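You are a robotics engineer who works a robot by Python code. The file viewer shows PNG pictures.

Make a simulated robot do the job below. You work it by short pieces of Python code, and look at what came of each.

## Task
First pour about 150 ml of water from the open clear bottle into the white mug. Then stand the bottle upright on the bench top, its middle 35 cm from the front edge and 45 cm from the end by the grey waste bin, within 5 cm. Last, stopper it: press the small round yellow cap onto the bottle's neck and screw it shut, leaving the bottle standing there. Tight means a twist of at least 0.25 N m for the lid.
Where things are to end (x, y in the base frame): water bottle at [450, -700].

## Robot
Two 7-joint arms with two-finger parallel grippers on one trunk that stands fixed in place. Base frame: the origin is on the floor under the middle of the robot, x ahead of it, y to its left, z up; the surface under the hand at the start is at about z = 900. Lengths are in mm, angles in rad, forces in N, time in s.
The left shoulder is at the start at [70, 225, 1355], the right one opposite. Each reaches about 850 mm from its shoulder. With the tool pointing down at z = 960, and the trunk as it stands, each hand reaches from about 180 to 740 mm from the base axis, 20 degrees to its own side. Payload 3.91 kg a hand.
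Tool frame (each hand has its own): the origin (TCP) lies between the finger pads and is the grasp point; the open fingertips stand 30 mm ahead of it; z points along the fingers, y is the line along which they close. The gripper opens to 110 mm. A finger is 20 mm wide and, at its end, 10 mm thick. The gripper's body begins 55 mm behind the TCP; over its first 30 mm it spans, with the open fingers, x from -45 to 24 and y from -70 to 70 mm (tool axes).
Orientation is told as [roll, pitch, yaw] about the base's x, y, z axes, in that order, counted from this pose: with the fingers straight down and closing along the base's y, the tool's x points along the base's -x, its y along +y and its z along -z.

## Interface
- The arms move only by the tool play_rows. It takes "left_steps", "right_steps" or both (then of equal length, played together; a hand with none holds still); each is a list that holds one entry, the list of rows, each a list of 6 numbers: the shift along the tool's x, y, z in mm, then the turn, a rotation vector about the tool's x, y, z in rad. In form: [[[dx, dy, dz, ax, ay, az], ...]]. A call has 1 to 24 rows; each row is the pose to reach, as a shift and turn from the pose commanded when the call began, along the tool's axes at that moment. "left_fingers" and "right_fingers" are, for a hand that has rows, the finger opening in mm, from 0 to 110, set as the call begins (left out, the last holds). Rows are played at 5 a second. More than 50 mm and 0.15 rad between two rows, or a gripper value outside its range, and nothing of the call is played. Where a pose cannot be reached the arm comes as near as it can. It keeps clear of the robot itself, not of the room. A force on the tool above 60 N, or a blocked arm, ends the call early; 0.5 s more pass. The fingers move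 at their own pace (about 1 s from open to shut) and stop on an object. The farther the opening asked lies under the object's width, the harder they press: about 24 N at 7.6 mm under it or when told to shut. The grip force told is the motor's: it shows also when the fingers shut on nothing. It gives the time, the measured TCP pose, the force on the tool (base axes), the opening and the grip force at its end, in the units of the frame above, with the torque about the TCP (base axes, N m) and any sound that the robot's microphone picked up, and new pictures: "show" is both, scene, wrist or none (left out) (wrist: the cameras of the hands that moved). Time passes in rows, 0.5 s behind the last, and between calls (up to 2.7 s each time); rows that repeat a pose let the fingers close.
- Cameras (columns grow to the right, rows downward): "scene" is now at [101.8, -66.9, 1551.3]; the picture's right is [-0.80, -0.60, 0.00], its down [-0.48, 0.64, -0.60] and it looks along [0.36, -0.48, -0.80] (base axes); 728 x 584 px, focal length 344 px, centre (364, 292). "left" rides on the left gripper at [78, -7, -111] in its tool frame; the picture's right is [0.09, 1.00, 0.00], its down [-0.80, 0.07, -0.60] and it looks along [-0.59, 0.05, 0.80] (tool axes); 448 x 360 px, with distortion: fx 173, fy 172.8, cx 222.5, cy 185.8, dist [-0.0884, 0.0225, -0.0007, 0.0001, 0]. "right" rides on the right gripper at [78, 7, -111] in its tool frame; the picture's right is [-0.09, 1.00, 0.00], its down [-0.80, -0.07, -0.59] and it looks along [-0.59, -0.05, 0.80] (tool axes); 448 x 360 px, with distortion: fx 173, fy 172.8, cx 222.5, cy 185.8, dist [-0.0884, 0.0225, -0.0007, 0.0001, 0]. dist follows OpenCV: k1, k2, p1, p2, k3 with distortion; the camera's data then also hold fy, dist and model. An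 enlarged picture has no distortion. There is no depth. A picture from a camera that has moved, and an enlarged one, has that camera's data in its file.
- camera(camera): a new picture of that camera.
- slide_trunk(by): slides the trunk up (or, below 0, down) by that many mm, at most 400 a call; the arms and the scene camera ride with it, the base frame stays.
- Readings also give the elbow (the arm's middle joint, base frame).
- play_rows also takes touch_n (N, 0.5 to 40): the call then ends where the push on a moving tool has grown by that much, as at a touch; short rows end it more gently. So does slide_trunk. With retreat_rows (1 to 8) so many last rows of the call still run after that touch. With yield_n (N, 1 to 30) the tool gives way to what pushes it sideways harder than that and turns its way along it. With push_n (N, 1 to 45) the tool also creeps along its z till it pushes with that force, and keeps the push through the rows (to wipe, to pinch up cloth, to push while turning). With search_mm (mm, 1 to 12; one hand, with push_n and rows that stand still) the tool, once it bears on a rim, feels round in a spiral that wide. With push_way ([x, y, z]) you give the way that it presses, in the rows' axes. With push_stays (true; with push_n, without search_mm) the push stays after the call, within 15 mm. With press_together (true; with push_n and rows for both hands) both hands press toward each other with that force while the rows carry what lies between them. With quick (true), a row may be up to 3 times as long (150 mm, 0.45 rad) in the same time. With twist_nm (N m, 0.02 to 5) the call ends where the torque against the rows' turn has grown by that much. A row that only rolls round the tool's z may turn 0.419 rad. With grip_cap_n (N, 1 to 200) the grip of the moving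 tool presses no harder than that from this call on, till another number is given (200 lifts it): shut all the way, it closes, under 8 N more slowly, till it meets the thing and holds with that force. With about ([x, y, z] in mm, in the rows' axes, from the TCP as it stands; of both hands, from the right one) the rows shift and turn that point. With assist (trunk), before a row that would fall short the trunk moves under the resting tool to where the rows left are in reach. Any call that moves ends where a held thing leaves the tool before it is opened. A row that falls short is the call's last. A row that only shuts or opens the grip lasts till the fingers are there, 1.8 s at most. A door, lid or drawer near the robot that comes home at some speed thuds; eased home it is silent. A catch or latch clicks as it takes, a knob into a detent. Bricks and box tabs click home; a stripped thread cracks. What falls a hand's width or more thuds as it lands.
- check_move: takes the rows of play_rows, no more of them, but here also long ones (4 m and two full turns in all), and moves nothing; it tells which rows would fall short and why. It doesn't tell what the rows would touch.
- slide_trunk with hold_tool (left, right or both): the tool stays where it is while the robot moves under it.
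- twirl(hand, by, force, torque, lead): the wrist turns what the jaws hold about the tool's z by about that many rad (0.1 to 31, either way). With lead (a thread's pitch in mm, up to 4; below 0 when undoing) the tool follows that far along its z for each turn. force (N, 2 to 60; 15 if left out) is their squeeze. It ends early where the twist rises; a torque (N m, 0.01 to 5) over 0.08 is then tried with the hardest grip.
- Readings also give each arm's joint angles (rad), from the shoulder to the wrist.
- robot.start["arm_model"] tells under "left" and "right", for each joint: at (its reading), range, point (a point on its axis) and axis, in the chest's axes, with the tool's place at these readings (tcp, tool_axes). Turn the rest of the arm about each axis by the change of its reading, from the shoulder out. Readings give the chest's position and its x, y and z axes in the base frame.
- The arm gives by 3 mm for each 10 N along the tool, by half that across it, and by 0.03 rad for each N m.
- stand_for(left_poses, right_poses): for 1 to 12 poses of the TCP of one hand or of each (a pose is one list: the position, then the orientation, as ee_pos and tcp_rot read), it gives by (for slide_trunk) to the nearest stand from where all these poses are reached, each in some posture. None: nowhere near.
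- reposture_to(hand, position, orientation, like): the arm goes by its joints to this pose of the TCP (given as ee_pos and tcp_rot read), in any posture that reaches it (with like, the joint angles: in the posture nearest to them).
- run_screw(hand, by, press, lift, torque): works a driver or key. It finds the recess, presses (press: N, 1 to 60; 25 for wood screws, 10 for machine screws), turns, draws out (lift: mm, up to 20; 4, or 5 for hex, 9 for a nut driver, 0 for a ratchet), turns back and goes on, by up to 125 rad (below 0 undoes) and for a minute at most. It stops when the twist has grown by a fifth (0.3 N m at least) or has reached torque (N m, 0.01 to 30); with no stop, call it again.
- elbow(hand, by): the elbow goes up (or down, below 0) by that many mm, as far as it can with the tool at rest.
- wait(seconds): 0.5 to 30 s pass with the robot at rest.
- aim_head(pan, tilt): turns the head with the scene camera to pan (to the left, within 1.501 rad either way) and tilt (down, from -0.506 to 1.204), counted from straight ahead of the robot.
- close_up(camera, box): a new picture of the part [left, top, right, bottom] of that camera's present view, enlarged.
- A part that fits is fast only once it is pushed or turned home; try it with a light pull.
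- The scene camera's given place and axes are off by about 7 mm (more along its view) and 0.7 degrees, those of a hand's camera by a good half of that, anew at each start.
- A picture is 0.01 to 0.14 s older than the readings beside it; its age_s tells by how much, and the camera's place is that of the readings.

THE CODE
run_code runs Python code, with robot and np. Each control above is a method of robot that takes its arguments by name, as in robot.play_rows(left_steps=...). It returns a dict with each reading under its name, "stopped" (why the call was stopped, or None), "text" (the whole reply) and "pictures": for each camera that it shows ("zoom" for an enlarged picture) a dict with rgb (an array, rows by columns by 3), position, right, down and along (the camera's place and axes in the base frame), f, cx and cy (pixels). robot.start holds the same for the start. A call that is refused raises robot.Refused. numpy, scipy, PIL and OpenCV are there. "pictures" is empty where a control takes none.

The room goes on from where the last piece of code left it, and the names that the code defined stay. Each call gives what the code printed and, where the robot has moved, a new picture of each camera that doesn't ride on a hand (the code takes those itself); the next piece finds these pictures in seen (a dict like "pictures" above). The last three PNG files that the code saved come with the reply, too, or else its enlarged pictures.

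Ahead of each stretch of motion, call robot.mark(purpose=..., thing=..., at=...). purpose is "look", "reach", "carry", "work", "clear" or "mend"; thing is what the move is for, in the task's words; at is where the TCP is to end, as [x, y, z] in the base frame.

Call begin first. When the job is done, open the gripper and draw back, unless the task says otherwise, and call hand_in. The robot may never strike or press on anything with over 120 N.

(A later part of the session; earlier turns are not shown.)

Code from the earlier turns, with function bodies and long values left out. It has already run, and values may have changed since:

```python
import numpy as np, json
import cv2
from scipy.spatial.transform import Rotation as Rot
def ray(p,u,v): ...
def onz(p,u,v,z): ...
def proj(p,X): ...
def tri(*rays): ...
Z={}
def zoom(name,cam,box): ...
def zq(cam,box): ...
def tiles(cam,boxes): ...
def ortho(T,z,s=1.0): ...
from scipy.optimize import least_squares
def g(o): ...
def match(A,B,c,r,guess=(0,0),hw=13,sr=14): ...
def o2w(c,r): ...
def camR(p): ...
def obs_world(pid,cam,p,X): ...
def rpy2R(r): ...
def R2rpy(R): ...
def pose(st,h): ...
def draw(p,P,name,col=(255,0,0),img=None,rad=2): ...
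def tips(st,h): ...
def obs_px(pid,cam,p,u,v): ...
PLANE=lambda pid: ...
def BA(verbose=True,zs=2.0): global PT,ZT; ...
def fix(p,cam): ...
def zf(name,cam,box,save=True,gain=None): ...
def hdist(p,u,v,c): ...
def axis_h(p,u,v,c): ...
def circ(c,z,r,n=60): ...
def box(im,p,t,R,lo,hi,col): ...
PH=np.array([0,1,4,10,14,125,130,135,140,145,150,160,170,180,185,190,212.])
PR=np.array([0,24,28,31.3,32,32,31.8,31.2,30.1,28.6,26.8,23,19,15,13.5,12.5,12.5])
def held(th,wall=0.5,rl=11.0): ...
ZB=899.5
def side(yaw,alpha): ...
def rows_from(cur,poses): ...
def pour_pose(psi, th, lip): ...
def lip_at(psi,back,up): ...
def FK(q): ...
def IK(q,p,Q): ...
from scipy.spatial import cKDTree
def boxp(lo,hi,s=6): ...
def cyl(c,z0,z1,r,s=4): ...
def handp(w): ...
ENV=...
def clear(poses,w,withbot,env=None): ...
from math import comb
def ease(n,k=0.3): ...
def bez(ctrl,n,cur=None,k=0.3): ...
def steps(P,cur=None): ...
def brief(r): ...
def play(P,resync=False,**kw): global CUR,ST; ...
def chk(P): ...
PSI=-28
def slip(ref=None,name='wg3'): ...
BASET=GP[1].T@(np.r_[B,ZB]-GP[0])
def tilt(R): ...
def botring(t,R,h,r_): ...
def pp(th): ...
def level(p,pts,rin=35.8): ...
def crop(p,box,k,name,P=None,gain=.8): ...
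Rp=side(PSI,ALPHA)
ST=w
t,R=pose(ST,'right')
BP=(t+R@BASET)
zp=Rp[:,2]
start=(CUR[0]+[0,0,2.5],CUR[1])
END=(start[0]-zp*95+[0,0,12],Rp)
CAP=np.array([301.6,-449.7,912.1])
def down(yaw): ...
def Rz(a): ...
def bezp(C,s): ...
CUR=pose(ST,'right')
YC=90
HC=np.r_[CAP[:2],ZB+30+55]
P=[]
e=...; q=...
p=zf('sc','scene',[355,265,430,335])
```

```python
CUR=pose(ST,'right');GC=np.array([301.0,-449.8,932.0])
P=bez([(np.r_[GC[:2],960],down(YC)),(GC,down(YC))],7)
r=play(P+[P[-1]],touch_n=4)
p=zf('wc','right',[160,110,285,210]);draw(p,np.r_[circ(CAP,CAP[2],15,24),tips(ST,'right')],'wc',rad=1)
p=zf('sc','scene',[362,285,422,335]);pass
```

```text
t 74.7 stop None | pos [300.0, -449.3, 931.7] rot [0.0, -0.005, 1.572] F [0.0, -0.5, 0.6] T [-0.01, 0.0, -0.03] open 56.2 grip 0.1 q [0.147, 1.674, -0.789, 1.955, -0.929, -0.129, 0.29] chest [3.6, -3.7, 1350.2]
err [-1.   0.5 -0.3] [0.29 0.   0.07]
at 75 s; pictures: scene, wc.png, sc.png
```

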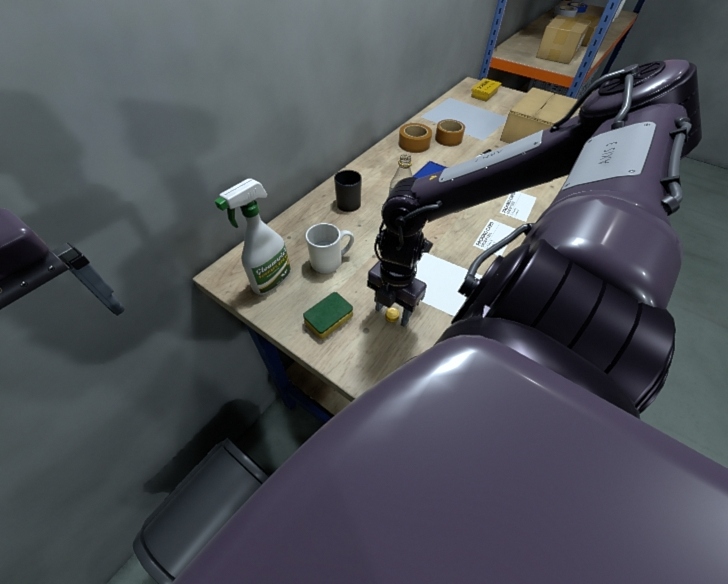

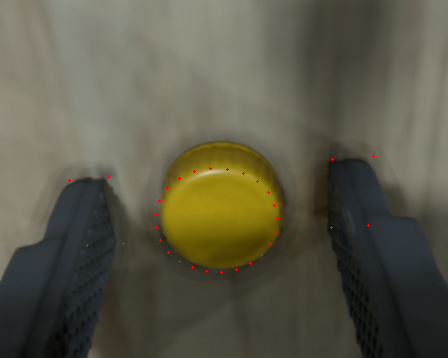

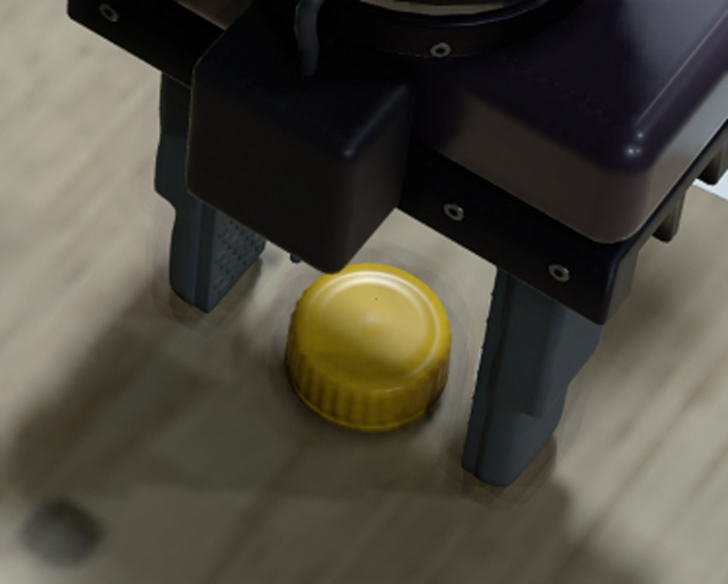

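```python
r=play([CUR]*2,right_fingers=0);GCP=pose(ST,'right')
p=zf('wc','right',[180,135,265,203]);WC=p
YB=240
HN=np.r_[BP[:2],ZB+212+14+32.2]
P=[]
for s in ease(24,.15):
    P.append((bezp([CUR[0],CUR[0]+[0,0,170],np.array([380,-580,1215.]),HN+[0,0,45],HN],s),down(YC+(YB-YC)*s)))
print(steps(P),clear(P[3:],31,False),clear(P[3:-4],31,False));chk(P)
```

```text
t 75.9 stop None | pos [299.8, -449.4, 931.7] rot [0.0, -0.005, 1.572] F [0.0, 0.0, 0.0] T [-0.03, -0.01, -0.01] open 30.5 grip 24.0 q [0.147, 1.674, -0.791, 1.957, -0.927, -0.131, 0.291] chest [3.7, -3.8, 1350.2]
err [-1.2  0.4 -0.3] [0.29 0.   0.07]
(np.float64(29.58786049908831), 0.12616254274460115) {'hand-bottle': 17, 'hand-sponge': 60} {'hand-bottle': 35, 'hand-sponge': 60}
every row is in reach
at 76 s; pictures: scene, wc.png
```

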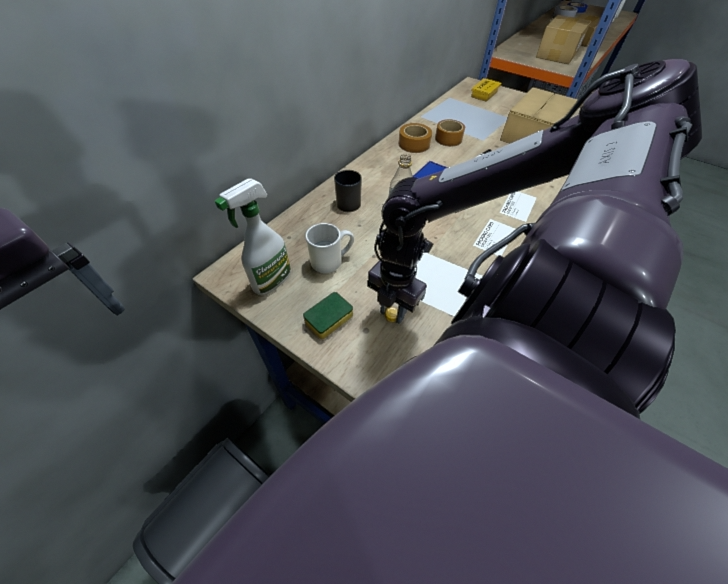

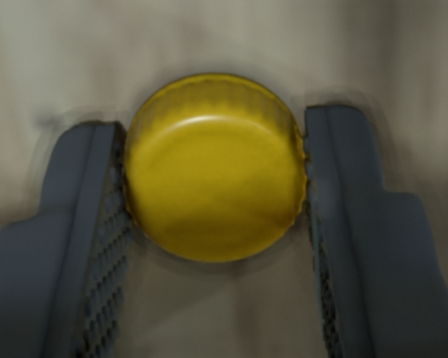

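```python
robot.mark(purpose='carry',thing='yellow cap',at=[float(BP[0]),float(BP[1]),ZB+212+25])
r=play(P);print([l for l in r['text'].split('\n') if 'allow' in l or 'elbow' in l])
t,R=pose(ST,'right');CB=GCP[1].T@(np.array([GCP[0][0],-449.7,ZB])-GCP[0]);print('cap bottom in tool',CB)
def capring(t,R,up=0,r_=15.3): return t+(circ(CB[:2],CB[2]-up,r_,24))@R.T
p=zf('wn','right',[175,105,270,205]);draw(p,np.r_[circ(BP,ZB+212,12.5,24),circ(BP,ZB+200,15.8,24)],'wn1',img=draw(p,capring(t,R),None,col=(0,255,0),rad=1),rad=1)
p=zf('sn','scene',[380,135,430,175],save=False);draw(p,circ(BP,ZB+212,12.5,24),'sn',img=draw(p,capring(t,R),None,col=(0,255,0),rad=1),rad=1);pass
```

```text
t 81.9 stop None | pos [449.1, -699.4, 1155.4] rot [0.003, 0.001, -2.093] F [0.1, 1.0, -0.3] T [0.02, -0.03, 0.04] open 30.5 grip 24.9 q [-0.808, 2.335, -0.339, 0.925, -0.525, 1.096, -2.361] chest [5.6, -2.0, 1350.5]
err [-0.7  2.  -2.3] [-0.04 -0.18  0.08]
['left_elbow: [231.1, 213.3, 1606.6]', 'right_elbow: [230.5, -444.8, 1476.8]', "right joints allow a turn about the tool's z of: [5.934, -2.094]"]
cap bottom in tool [ 0.461  0.    32.198]
at 82 s; pictures: scene, wn.png, wn1.png, sn.png
```

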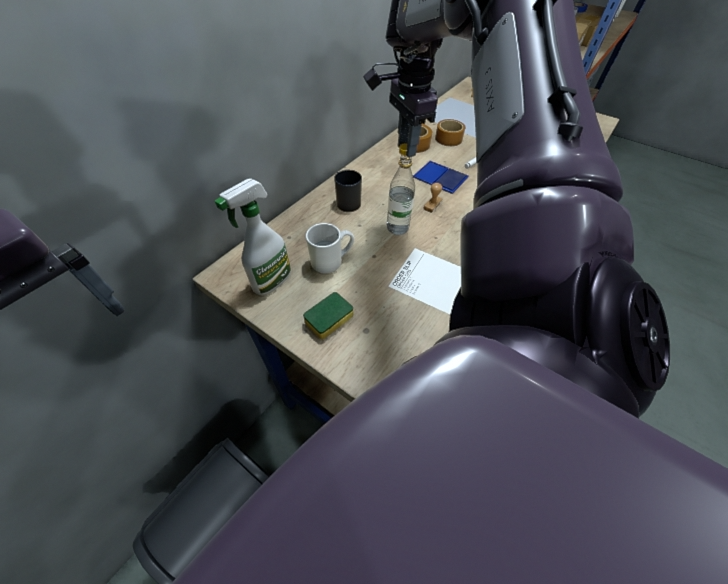

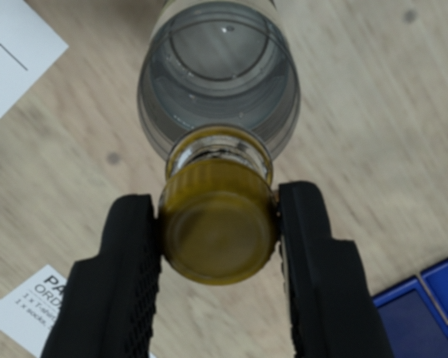

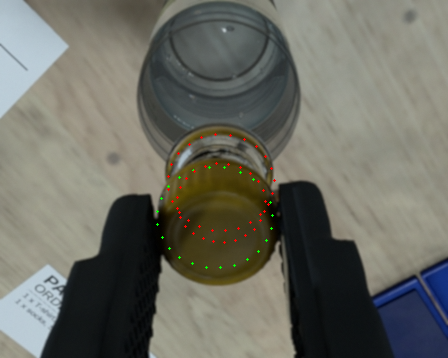

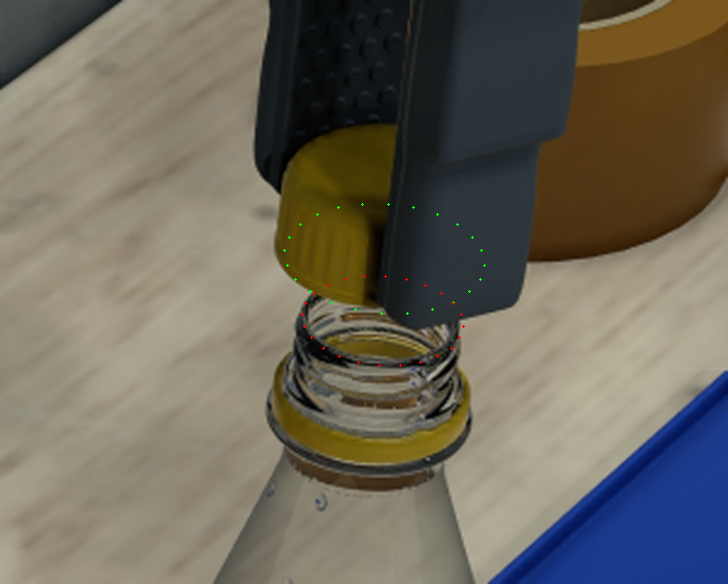

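```python
p=zf('wn','right',[200,128,244,188],save=False);print(p['rgb'].shape,p['f'])
crop(p,(60,0,388,358),2,'wn',gain=.55)
p=zf('sn','scene',[390,141,420,168],gain=.6);print(p['f'])
```

```text
(358, 448, 3) 1022.4
5507.5
at 82 s; pictures: wn.png, sn.png
```

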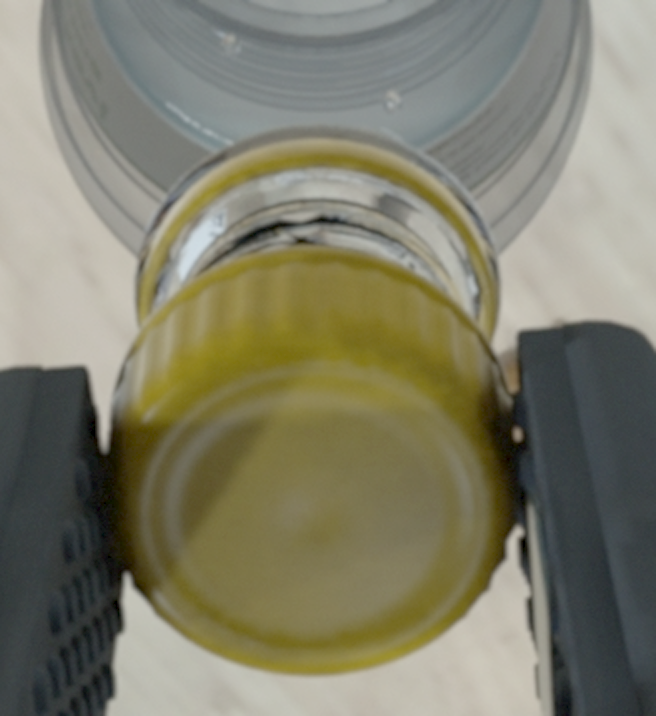

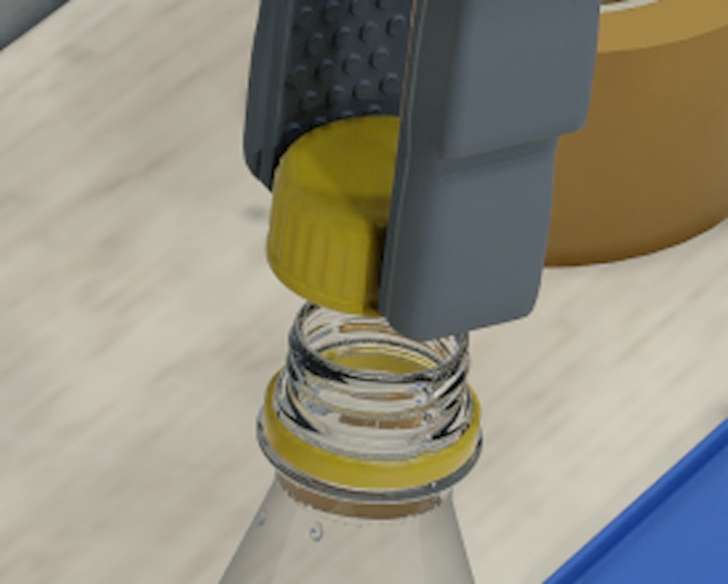

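```python
def fitc(obs,x0):
    f=lambda x:[np.linalg.norm(onz(p,u,v,x[2])[:2]-x[:2])-x[3] for p,u,v in obs]
    s=least_squares(f,x0);return s.x,np.abs(s.fun).max()
H=lambda L:[(Z['wn'],60+u/2-.25,v/2-.25) for u,v in L];Sx=lambda L:[(Z['sn'],u,v) for u,v in L]
cc,e1=fitc(H([(314,248),(230,262),(170,300),(135,345),(400,260),(460,300),(495,350)])+Sx([(266,250),(274,275),(300,297),(340,311),(375,316)]),[450,-700,1123,15.5])
ff,e2=fitc(H([(320,127),(240,139),(180,183),(143,255),(138,290),(400,139),(460,185),(495,250)])+Sx([(257,425),(270,463),(310,490),(370,503),(430,494),(470,467),(483,425)]),[450,-700,1095,16.5])
print(cc,e1,ff,e2,'offset',cc[:3]-ff[:3])
print('neck top',axis_h(Z['sn'],379,337,ff[:2]),'cap centre in tool',R.T@(cc[:3]-t))
```

```text
[ 451.075 -698.232 1124.431   15.995] 0.9263430743658088 [ 450.009 -700.559 1095.444   16.564] 0.6251119363539086 offset [ 1.066  2.327 28.987]
neck top (np.float64(211.35917581343574), np.float64(0.01137538873936968)) cap centre in tool [ 1.966  1.036 30.975]
at 82 s; pictures: none, as the robot has not moved
```

```python
CUR=pose(ST,'right');Rd=down(YB);tx=CUR[0][:2]+[-1.1,-2.3]
P=[(np.r_[CUR[0][:2]+np.array([-1.1,-2.3])*f,z],Rd) for f,z in((.6,1153),(1,1150),(1,1147),(1,1144.5),(1,1142.5),(1,1140.5),(1,1138.5),(1,1137),(1,1135.5),(1,1134),(1,1132.5),(1,1131))]
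robot.mark(purpose='carry',thing='yellow cap',at=[float(tx[0]),float(tx[1]),1134.])
r=play(P,touch_n=4);print(r['text'].split('\n')[-1])
def look():
    p=zf('wn','right',[200,128,244,188],save=False);crop(p,(60,0,388,358),2,'wn',gain=.55)
    zf('sn','scene',[390,141,420,168],gain=.6)
look()
```

```text
t 83.9 stop stopped in row 8 (right hand): the force on the tool changed by as much as was asked; the commanded pose now lies on the row's line, as far along as the tool got | pos [449.8, -703.4, 1144.8] rot [-0.002, 0.002, -2.096] F [0.0, 0.3, -0.2] T [-0.01, 0.0, 0.02] open 30.5 grip 23.8 q [-0.848, 2.32, -0.321, 0.902, -0.501, 1.093, -2.347] chest [6.0, -2.5, 1350.4]
err [ 1.8 -1.7 13.8] [ 0.16  0.04 -0.09]
stopped in row 8 (right hand): the force on the tool changed by as much as was asked; the commanded pose now lies on the row's line, as far along as the tool got
at 84 s; pictures: scene, wn.png, sn.png
```

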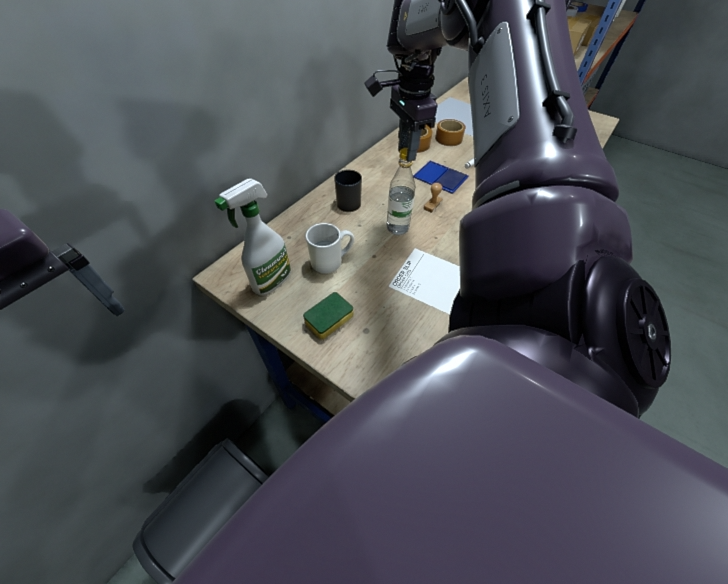

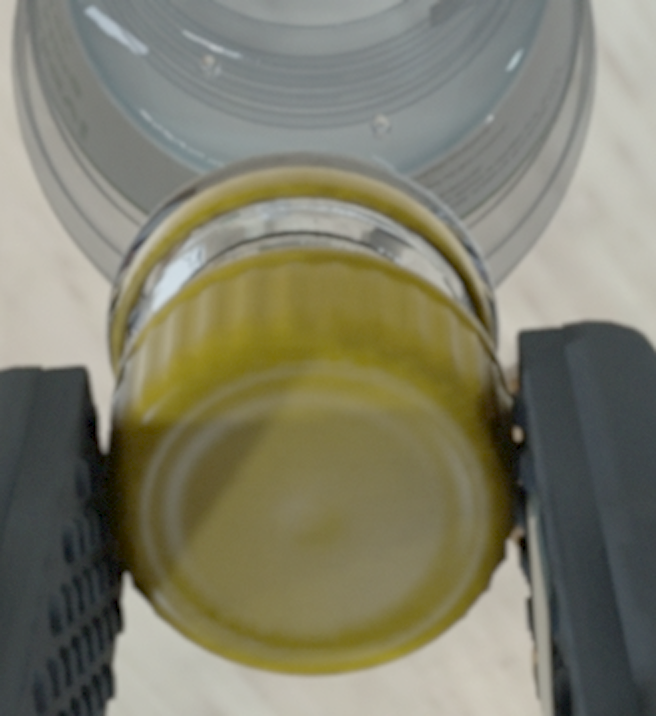

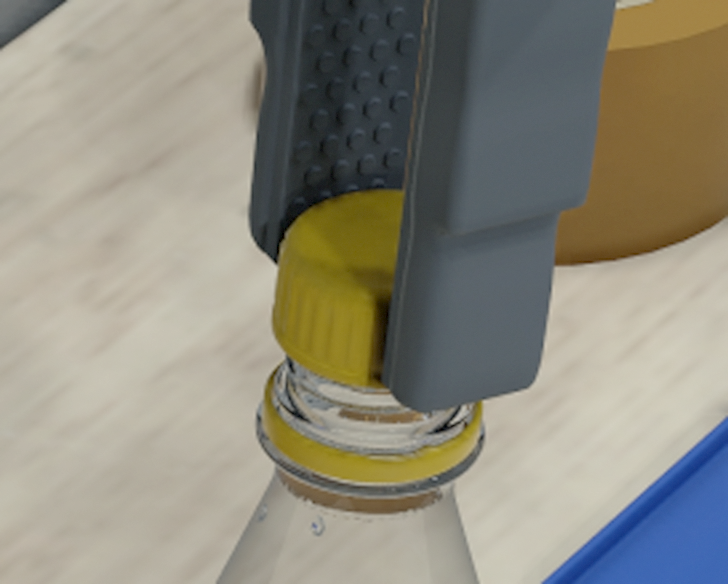

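```python
t,R=pose(ST,'right')
cc,e1=fitc(H([(314,248),(230,262),(170,300),(135,345),(400,260),(460,300),(495,350)])+Sx([(272,320),(280,345),(305,367),(345,382),(378,387)]),[450,-700,1113,15.5])
ff,e2=fitc(H([(303,152),(225,164),(160,205),(118,275),(109,325),(385,164),(448,207),(490,285)])+Sx([(257,420),(270,458),(310,486),(370,499),(430,490),(471,463),(485,420)]),[450,-700,1095,16.5])
print(cc,e1,ff,e2,'offset',cc[:3]-ff[:3],'tool',R.T@(cc[:3]-ff[:3]))
```

```text
[ 450.926 -701.989 1111.848   15.911] 0.7310686517068881 [ 450.263 -701.315 1095.648   16.614] 0.6647940371026735 offset [ 0.663 -0.674 16.2  ] tool [ -0.218   0.879 -16.202]
at 84 s; pictures: none, as the robot has not moved
```

```python
CUR=(CUR[0],Rd)
P=[(CUR[0]+[-0.9,1.0,-d],Rd) for d in(0,0.5,1.5,3,4.5,6,7.5,9,10.5,12,13.5)]
robot.mark(purpose='work',thing='yellow cap: press onto the neck',at=[449.,-702.5,1135.])
r=play(P,touch_n=7);print(r['text'].split('\n')[-1])
look()
```

```text
t 86.5 stop stopped in row 11 (right hand): the force on the tool changed by as much as was asked; the commanded pose now lies on the row's line, as far along as the tool got | pos [446.8, -701.6, 1139.5] rot [0.0, 0.001, -2.096] F [-0.5, 0.6, 2.6] T [0.04, 0.02, 0.01] open 30.5 grip 23.9 q [-0.846, 2.316, -0.319, 0.92, -0.494, 1.075, -2.34] chest [5.4, -1.7, 1350.4]
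err [-2.1  0.8  8.2] [ 0.05 -0.03 -0.09]
stopped in row 11 (right hand): the force on the tool changed by as much as was asked; the commanded pose now lies on the row's line, as far along as the tool got
at 86 s; pictures: scene, wn.png, sn.png
```

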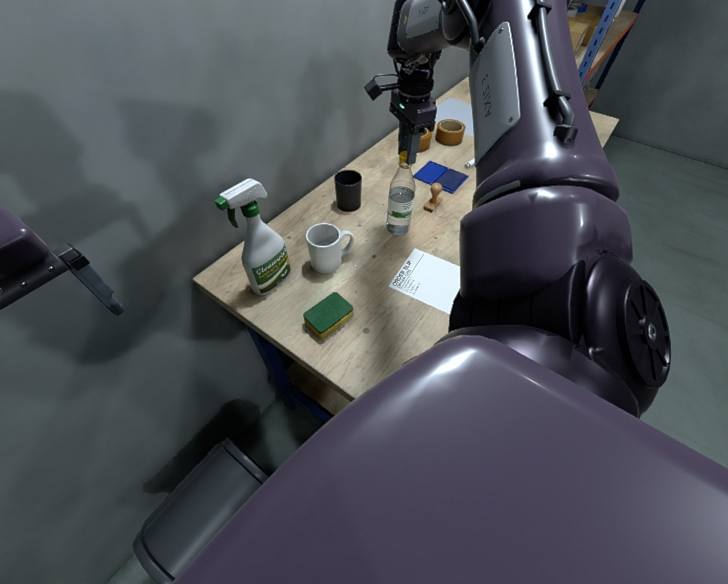

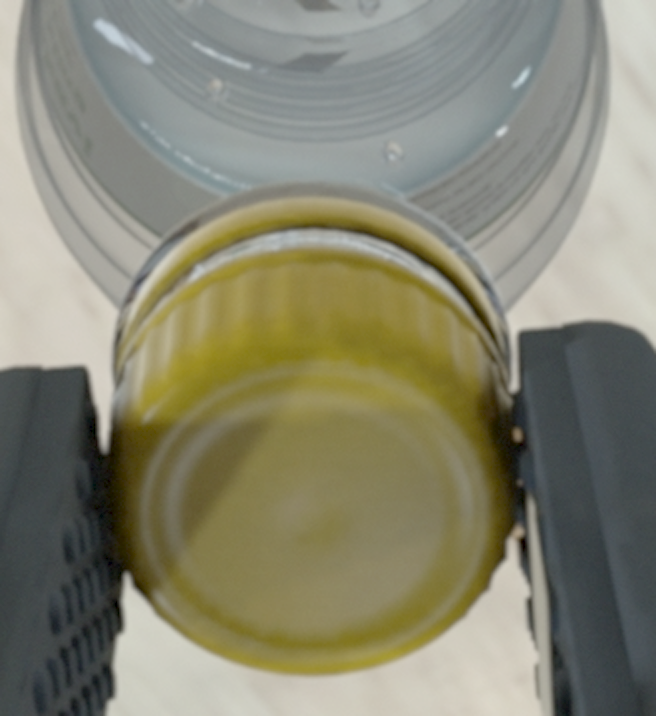

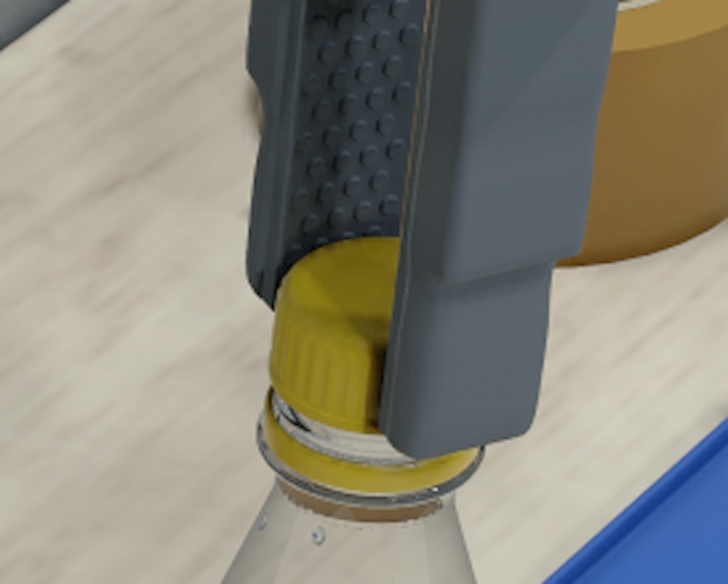

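```python
def lab(name='lab'): return zf(name,'scene',[370,140,440,240])
lab('lab0')
AB=[1.0,0.,32.]
def turn(angles,**kw):
    global CUR,ST
    r=robot.play_rows(right_steps=[[[0,0,0,0,0,float(a)] for a in angles]],about=AB,**kw);ST=r;CUR=pose(r,'right');brief(r)
    print([l for l in r['text'].split('\n') if not l.startswith(('left','chest','head','trunk','right_ee','right_tcp','right_joint','right_elbow','right_open'))]);return r
robot.mark(purpose='work',thing='yellow cap: screw shut',at=[448.,-702.,1134.])
r=turn([0,0,0.1,0.3,0.6,0.9,1.2,1.5,1.8,2.1,2.4,2.7,2.95,3.05],push_n=14,twist_nm=0.3)
lab();zf('sn','scene',[390,141,420,168],gain=.6);pass
```

```text
t 89.7 stop None | pos [448.3, -697.9, 1137.0] rot [0.001, -0.005, 1.143] F [-0.9, 1.1, 13.8] T [0.07, 0.09, 0.04] open 30.5 grip 24.3 q [-1.159, 2.236, 0.251, 0.525, -1.22, 0.972, 0.058] chest [4.0, -0.5, 1350.2]
['t: 89.7', 'right_wrist_force: [-0.9, 1.1, 13.8]', 'right_torque: [0.07, 0.09, 0.04]', 'right_grasp_force: 24.3', "right joints allow a turn about the tool's z of: [2.793, -4.887]"]
at 90 s; pictures: scene, lab0.png, lab.png, sn.png
```

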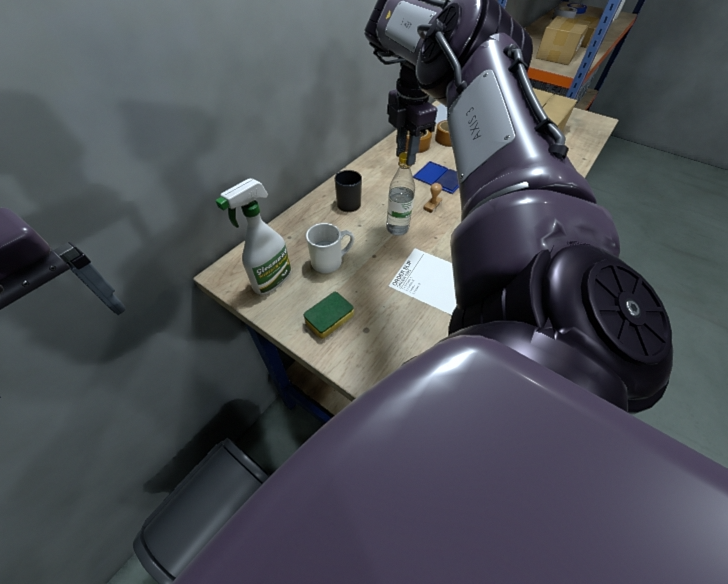

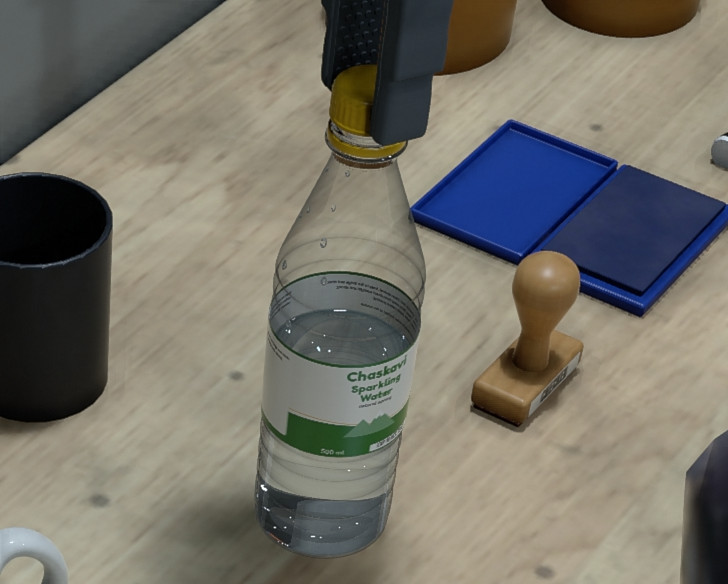

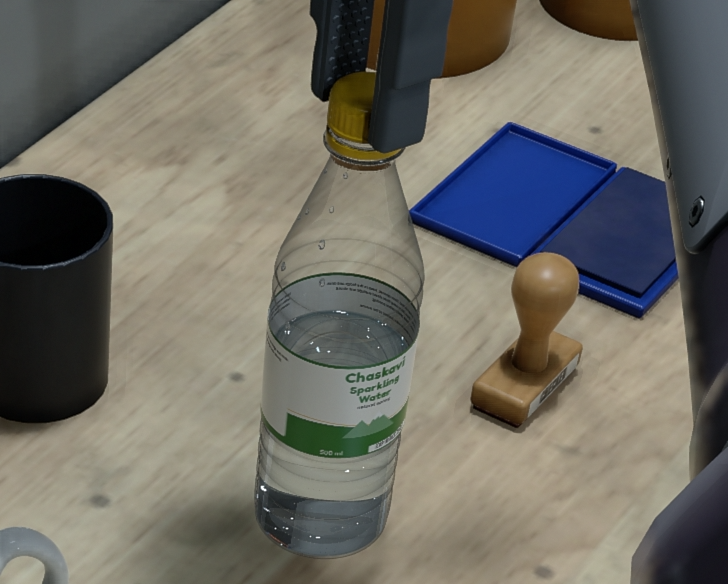

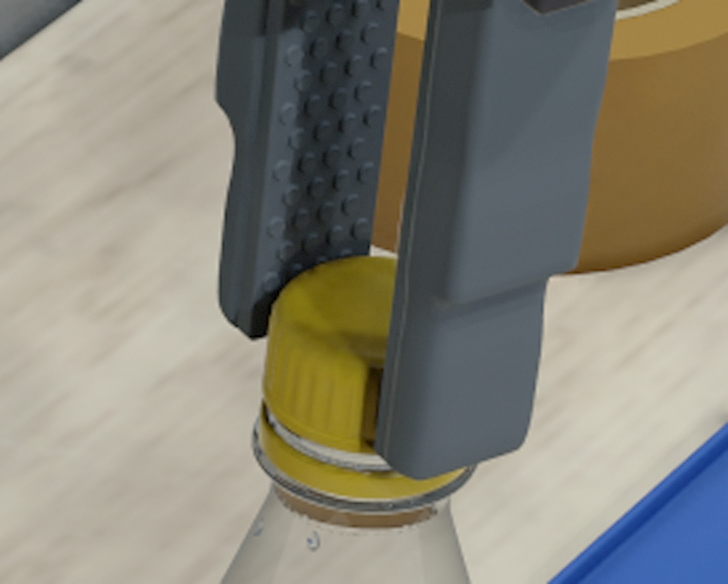

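```python
A=[0,0.1,0.3,0.55,0.8,1.05,1.3,1.55,1.8,2.05,2.3,2.5,2.6]
print(robot.check_move(right_steps=[[[0,0,0,0,0,float(a)] for a in A]])['text'])
r=turn(A,push_n=20,twist_nm=0.32)
lab();look()
```

```text
every row is in reach
t 92.7 stop None | pos [449.5, -700.2, 1135.3] rot [0.001, -0.004, -1.449] F [0.0, -1.0, 21.1] T [-0.07, 0.03, 0.24] open 30.5 grip 23.8 q [-1.152, 2.241, 0.206, 0.541, -1.164, 0.998, 2.698] chest [3.4, 0.6, 1349.8]
['t: 92.7', 'right_wrist_force: [0.0, -1.0, 21.1]', 'right_torque: [-0.07, 0.03, 0.24]', 'right_grasp_force: 23.8', "right joints allow a turn about the tool's z of: [0.175, -6.283]"]
at 93 s; pictures: scene, lab.png, wn.png, sn.png
```

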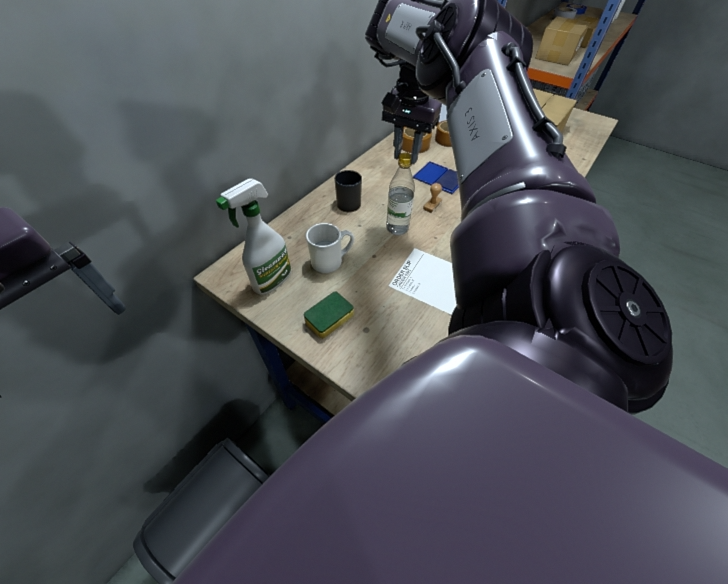

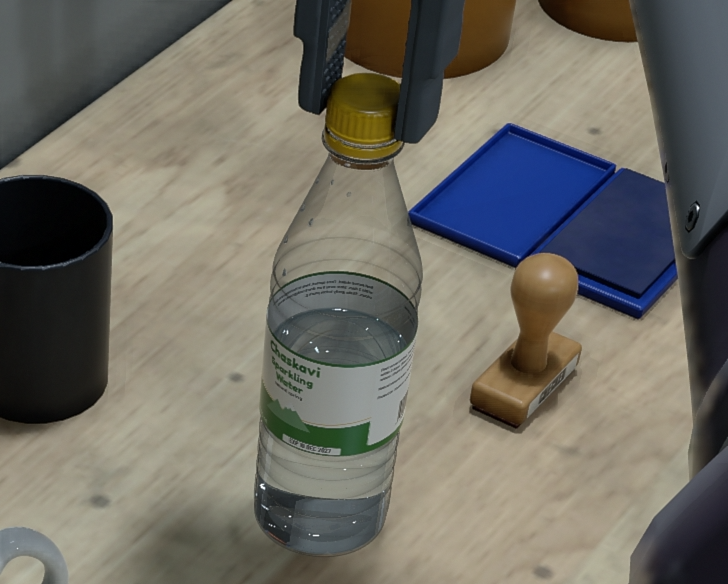

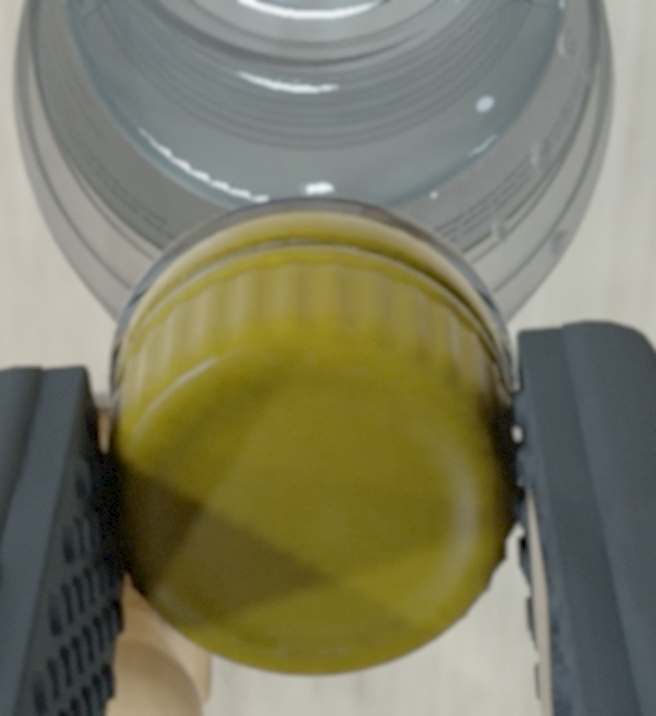

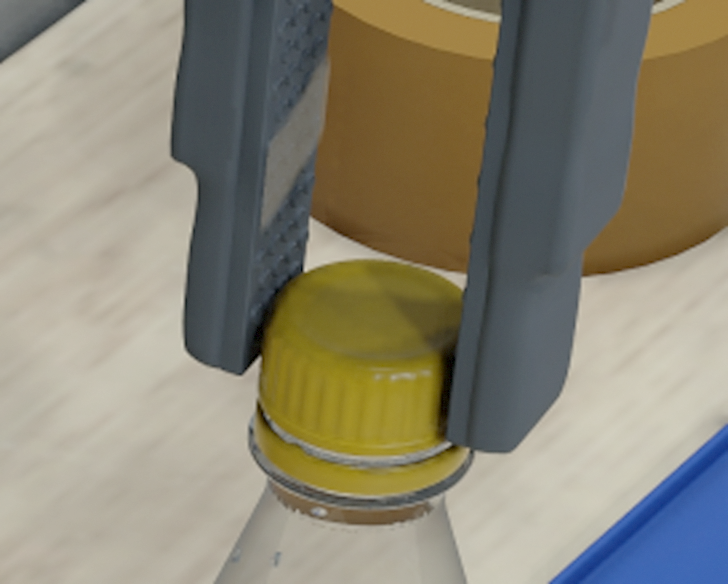

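```python
for a in(.17,.22,.27): print(a,robot.check_move(right_steps=[[[0,0,0,0,0,a]]])['text'])
A=[0,0,0,0.04,0.08,0.12,0.16,0.19,0.22]
r=turn(A,push_n=30,twist_nm=0.25)
lab();look()
print([robot.camera(camera='right').get('right_torque') for _ in range(3)])
```

```text
0.17 every row is in reach
0.22 every row is in reach
0.27 every row is in reach
t 95.0 stop None | pos [447.9, -698.2, 1135.9] rot [0.003, -0.004, -1.675] F [-1.2, 0.3, 30.9] T [0.09, 0.19, 0.19] open 30.5 grip 23.7 q [-1.14, 2.238, 0.204, 0.56, -1.152, 0.984, 2.941] chest [1.5, 2.8, 1351.1]
['t: 95.0', 'right_wrist_force: [-1.2, 0.3, 30.9]', 'right_torque: [0.09, 0.19, 0.19]', 'right_grasp_force: 23.7', "right joints allow a turn about the tool's z of: [0.0, -6.283]"]
[None, None, None]
at 95 s; pictures: scene, lab.png, wn.png, sn.png
```

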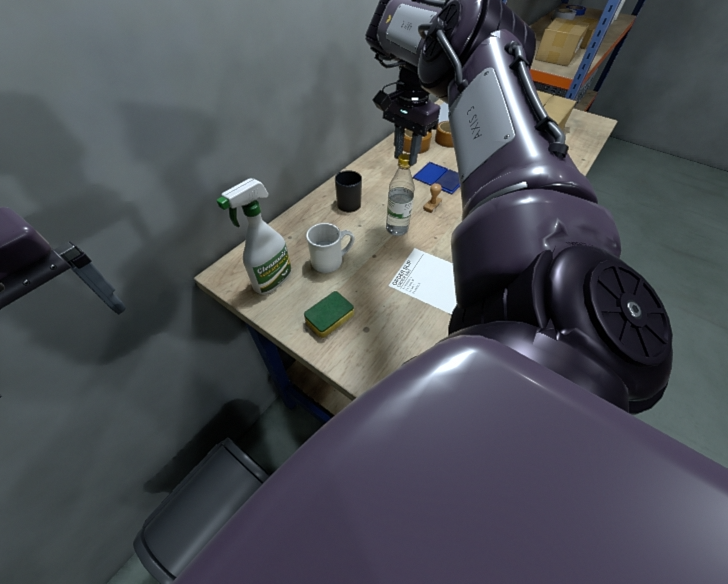

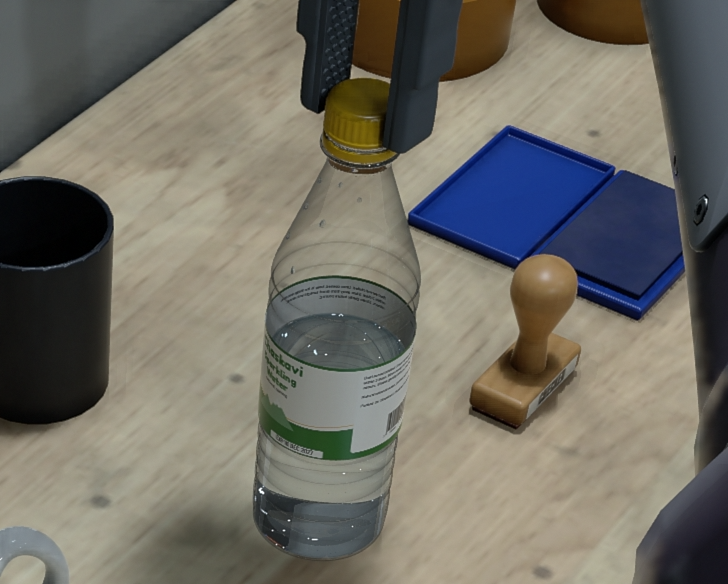

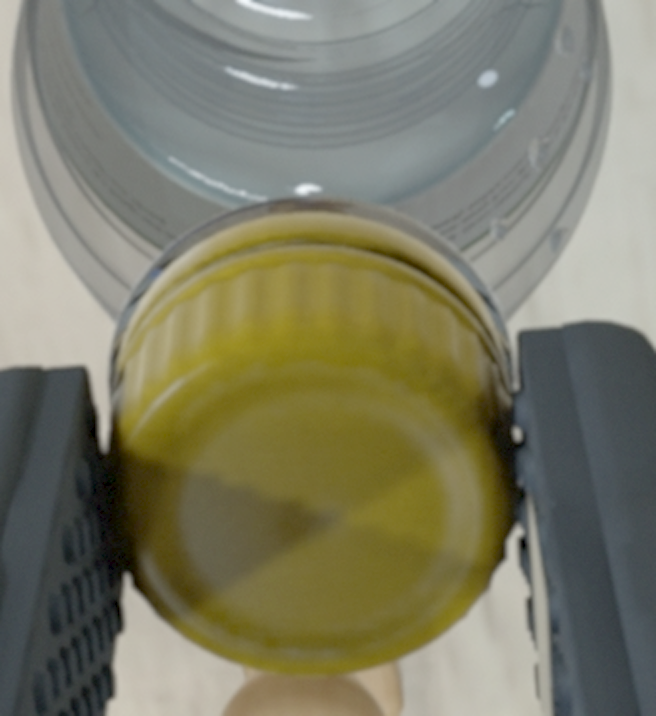

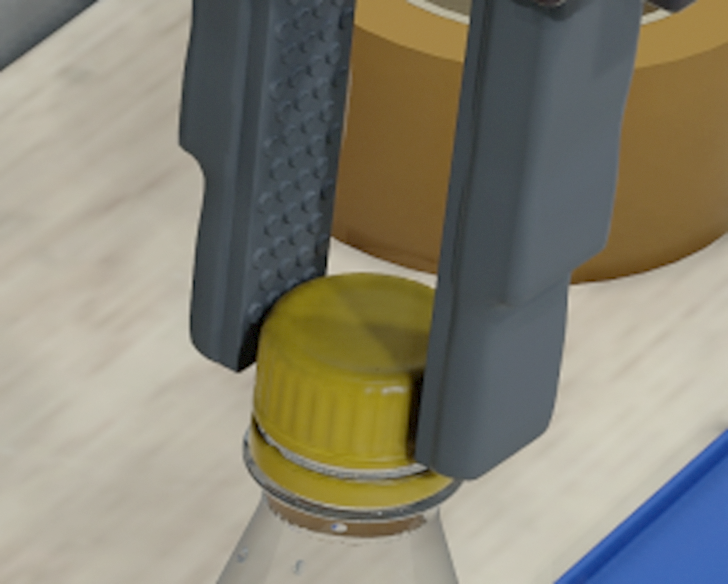

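```python
robot.mark(purpose='work',thing='yellow cap: grip anew to tighten',at=[449.5,-701.,1135.])
r=robot.play_rows(right_steps=[[[0,0,-4.5,0,0,0],[0,0,-8.5,0,0,0]]]);ST=r;brief(r)
```

```text
t 95.9 stop None | pos [449.1, -700.3, 1135.6] rot [-0.001, 0.002, -1.68] F [-0.4, 1.5, 12.6] T [0.14, 0.02, 0.05] open 30.5 grip 23.6 q [-1.129, 2.238, 0.195, 0.564, -1.162, 0.993, 2.934] chest [4.4, 0.6, 1349.7]
at 96 s; pictures: scene
```

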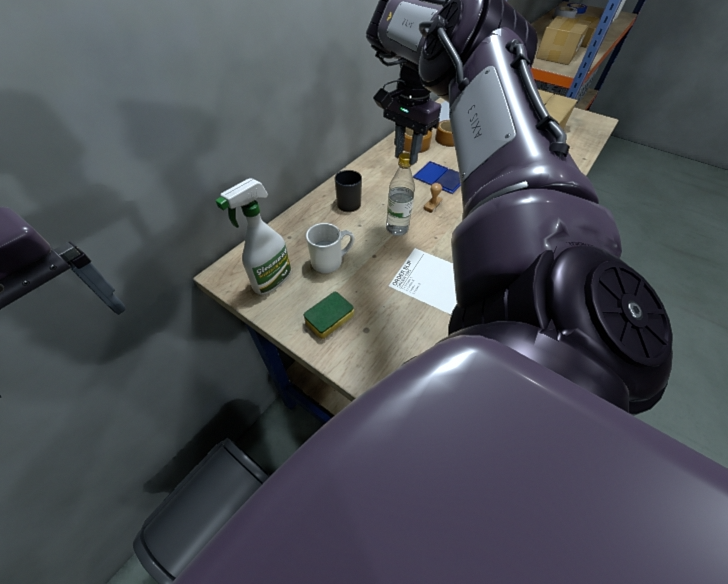

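```python
rows=[[0,0,-5.5,0,0,0]]*3+[[0,0,-5.5,0,0,-a] for a in(0.1,0.4,0.75,1.1,1.35,1.45)]
r=robot.play_rows(right_steps=[rows],right_fingers=46);ST=r;brief(r)
p=zf('wn','right',[185,125,260,190],save=False);crop(p,(0,0,448,358),2,'wn',gain=.55)
zf('sn','scene',[390,141,420,168],gain=.6);lab();pass
```

```text
t 98.1 stop None | pos [448.7, -701.7, 1135.0] rot [0.0, 0.008, -0.226] F [-0.1, -0.2, 0.1] T [-0.02, 0.01, 0.0] open 46.6 grip 0.1 q [-0.922, 2.278, -0.157, 0.822, -0.745, 1.059, 1.866] chest [4.8, -2.5, 1352.0]
at 98 s; pictures: scene, wn.png, sn.png, lab.png
```

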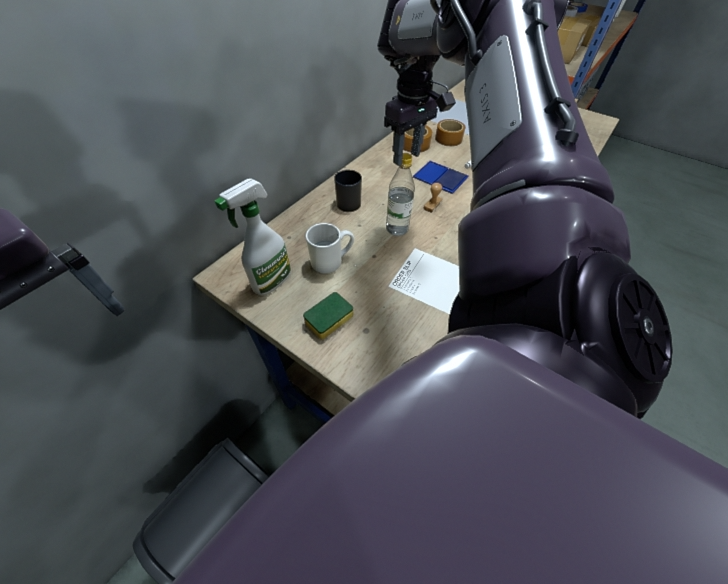

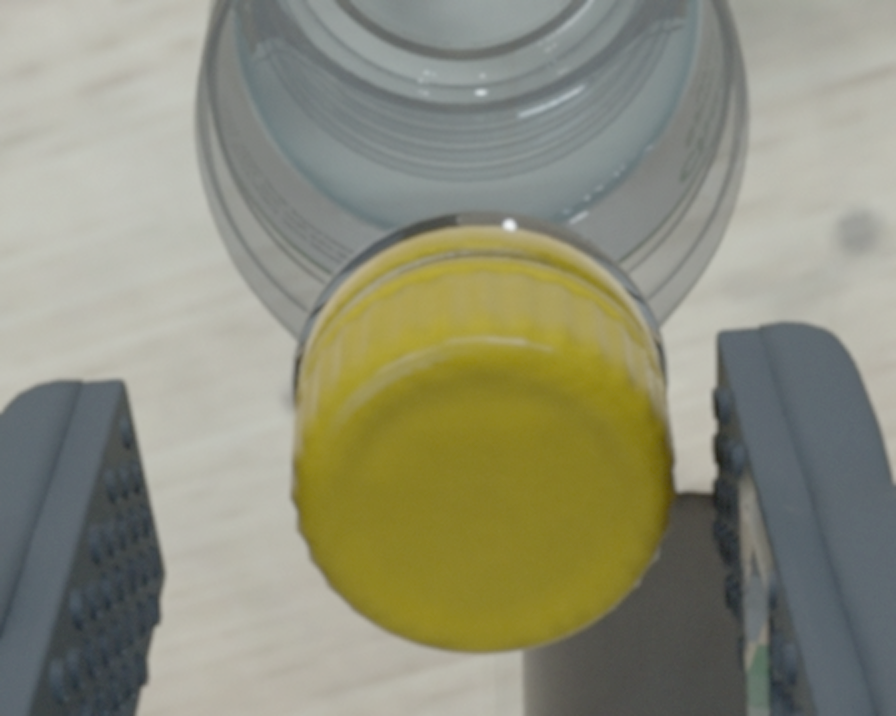

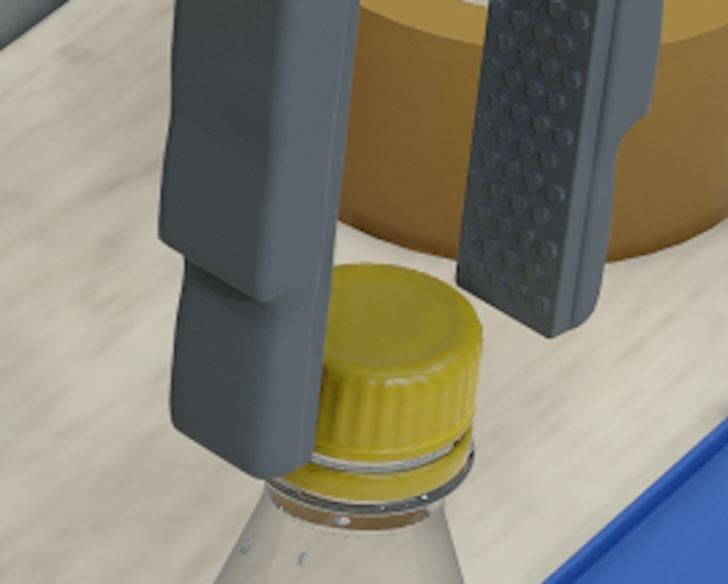

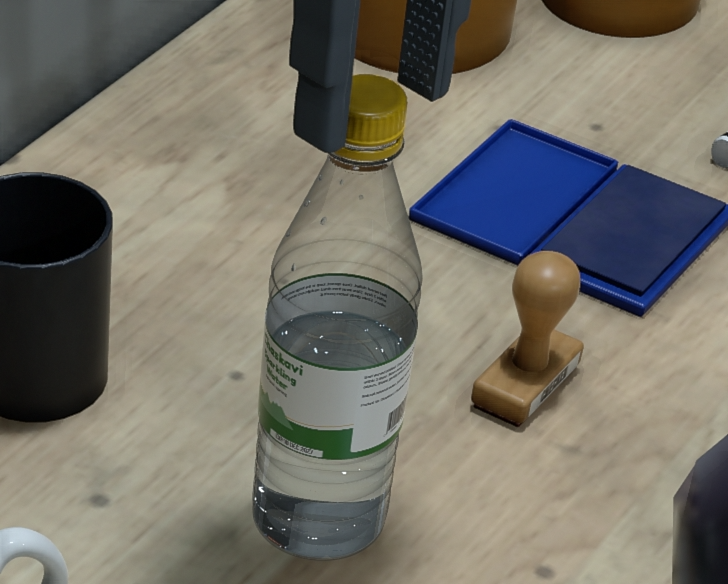

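```python
t,R=pose(ST,'right');p=Z['wn']
def intool(p,t,R,u,v,z):
    o,d=ray(p,u,v);o=R.T@(o-t);d=R.T@d;return o+d*(z-o[2])/d[2]
def c2(Q):
    s=least_squares(lambda x:np.linalg.norm(Q[:,:2]-x[:2],axis=1)-x[2],[0,0,15]);return s.x,np.abs(s.fun).max()
now=np.array([intool(p,t,R,u/2-.25,v/2-.25,21) for u,v in[(294,495),(310,556),(350,607),(410,640),(482,652),(555,639),(615,604),(658,550),(674,485)]]);print(c2(now))
was=np.array([intool(WC,*GCP,u,v,21) for u,v in[(124,185),(135,217),(165,248),(215,263),(262,251),(292,224),(305,195)]]);print(c2(was))
print('flange',fitc([(p,u/2-.25,v/2-.25) for u,v in[(294,380),(310,315),(370,244),(480,211),(580,240),(645,305),(667,365)]]+Sx([(270,487),(310,511),(360,517),(420,506),(462,483),(476,450)]),[450,-700,1095,16.5]))
```

```text
(array([ 0.313,  5.341, 15.025]), np.float64(0.06010726575183689))
(array([ 0.589, -1.04 , 14.941]), np.float64(0.23695481797168583))
flange (array([ 449.221, -696.469, 1095.406,   16.285]), np.float64(0.9750727196691535))
at 98 s; pictures: none, as the robot has not moved
```

```python
for nm,p_,ps in(('grasp',WC,GCP),('now',p,(t,R))): print(nm,ps[1].T@(p_['position']-ps[0]),(ps[1].T@p_['along']).round(4))
def mount(p_):
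    q=dict(p_);q['position']=GCP[1].T@(WC['position']-GCP[0])
    for k in('right','down','along'): q[k]=GCP[1].T@WC[k]
    return q
now=np.array([onz(mount(p),u/2-.25,v/2-.25,21) for u,v in[(294,495),(310,556),(350,607),(410,640),(482,652),(555,639),(615,604),(658,550),(674,485)]]);print(c2(now))
print('finger corners',[onz(mount(p),u/2,v/2,30) for u,v in((122,380),(719,332))],[onz(mount(WC),u,v,30) for u,v in((119,121),(306,107))])
```

```text
grasp [  78.696    7.074 -106.862] [-0.593 -0.051  0.803]
now [  78.504    8.875 -106.763] [-0.596 -0.049  0.802]
(array([ 1.052,  3.212, 15.007]), np.float64(0.06642420313655073))
finger corners [array([  9.275, -25.409,  30.   ]), array([ 9.344, 22.915, 30.   ])] [array([  9.92 , -16.559,  30.   ]), array([ 9.768, 14.971, 30.   ])]
at 98 s; pictures: none, as the robot has not moved
```

```python
r=robot.play_rows(right_steps=[[[0.6,2.5,0,0,0,0],[1.0,4.0,0,0,0,0]]]);ST=r;brief(r)
p=zf('wn','right',[185,125,260,190],save=False);crop(p,(0,0,448,358),2,'wn',gain=.55)
def capfit(p):
    im=p['rgb'].astype(float);m=((im[...,0]+im[...,1])/2-im[...,2]>0.35*(im[...,0]+im[...,1])/2+4).astype(np.uint8)
    m=cv2.morphologyEx(m,cv2.MORPH_OPEN,np.ones((5,5)));c=max(cv2.findContours(m,cv2.RETR_EXTERNAL,cv2.CHAIN_APPROX_NONE)[0],key=cv2.contourArea)[:,0]
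    c=c[c[:,1]>c[:,1].max()-70][::5];return c2(np.array([onz(mount(p),u,v,21) for u,v in c]))
f_=capfit(p);print(f_)
if abs(f_[0][1]+1.04)<1.3 and abs(f_[0][0])<2:
    r=robot.play_rows(right_steps=[[[0,0,0,0,0,0]]*2],right_fingers=0);ST=r;brief(r)
    zf('sn','scene',[390,141,420,168],gain=.6);lab()
```

```text
t 98.9 stop None | pos [447.9, -696.6, 1135.6] rot [0.0, 0.01, -0.232] F [1.0, -0.3, 0.1] T [0.02, -0.01, 0.0] open 46.6 grip 0.1 q [-0.89, 2.276, -0.157, 0.86, -0.764, 1.031, 1.866] chest [4.9, -2.4, 1352.0]
(array([-1.488, -1.93 , 14.789]), np.float64(0.1971501013161916))
t 100.1 stop None | pos [447.7, -697.1, 1135.5] rot [0.004, 0.004, -0.229] F [-1.1, -0.4, -0.6] T [0.0, 0.01, 0.0] open 30.5 grip 23.5 q [-0.885, 2.271, -0.155, 0.862, -0.764, 1.03, 1.862] chest [4.9, -2.7, 1351.9]
at 100 s; pictures: scene, wn.png, sn.png, lab.png
```

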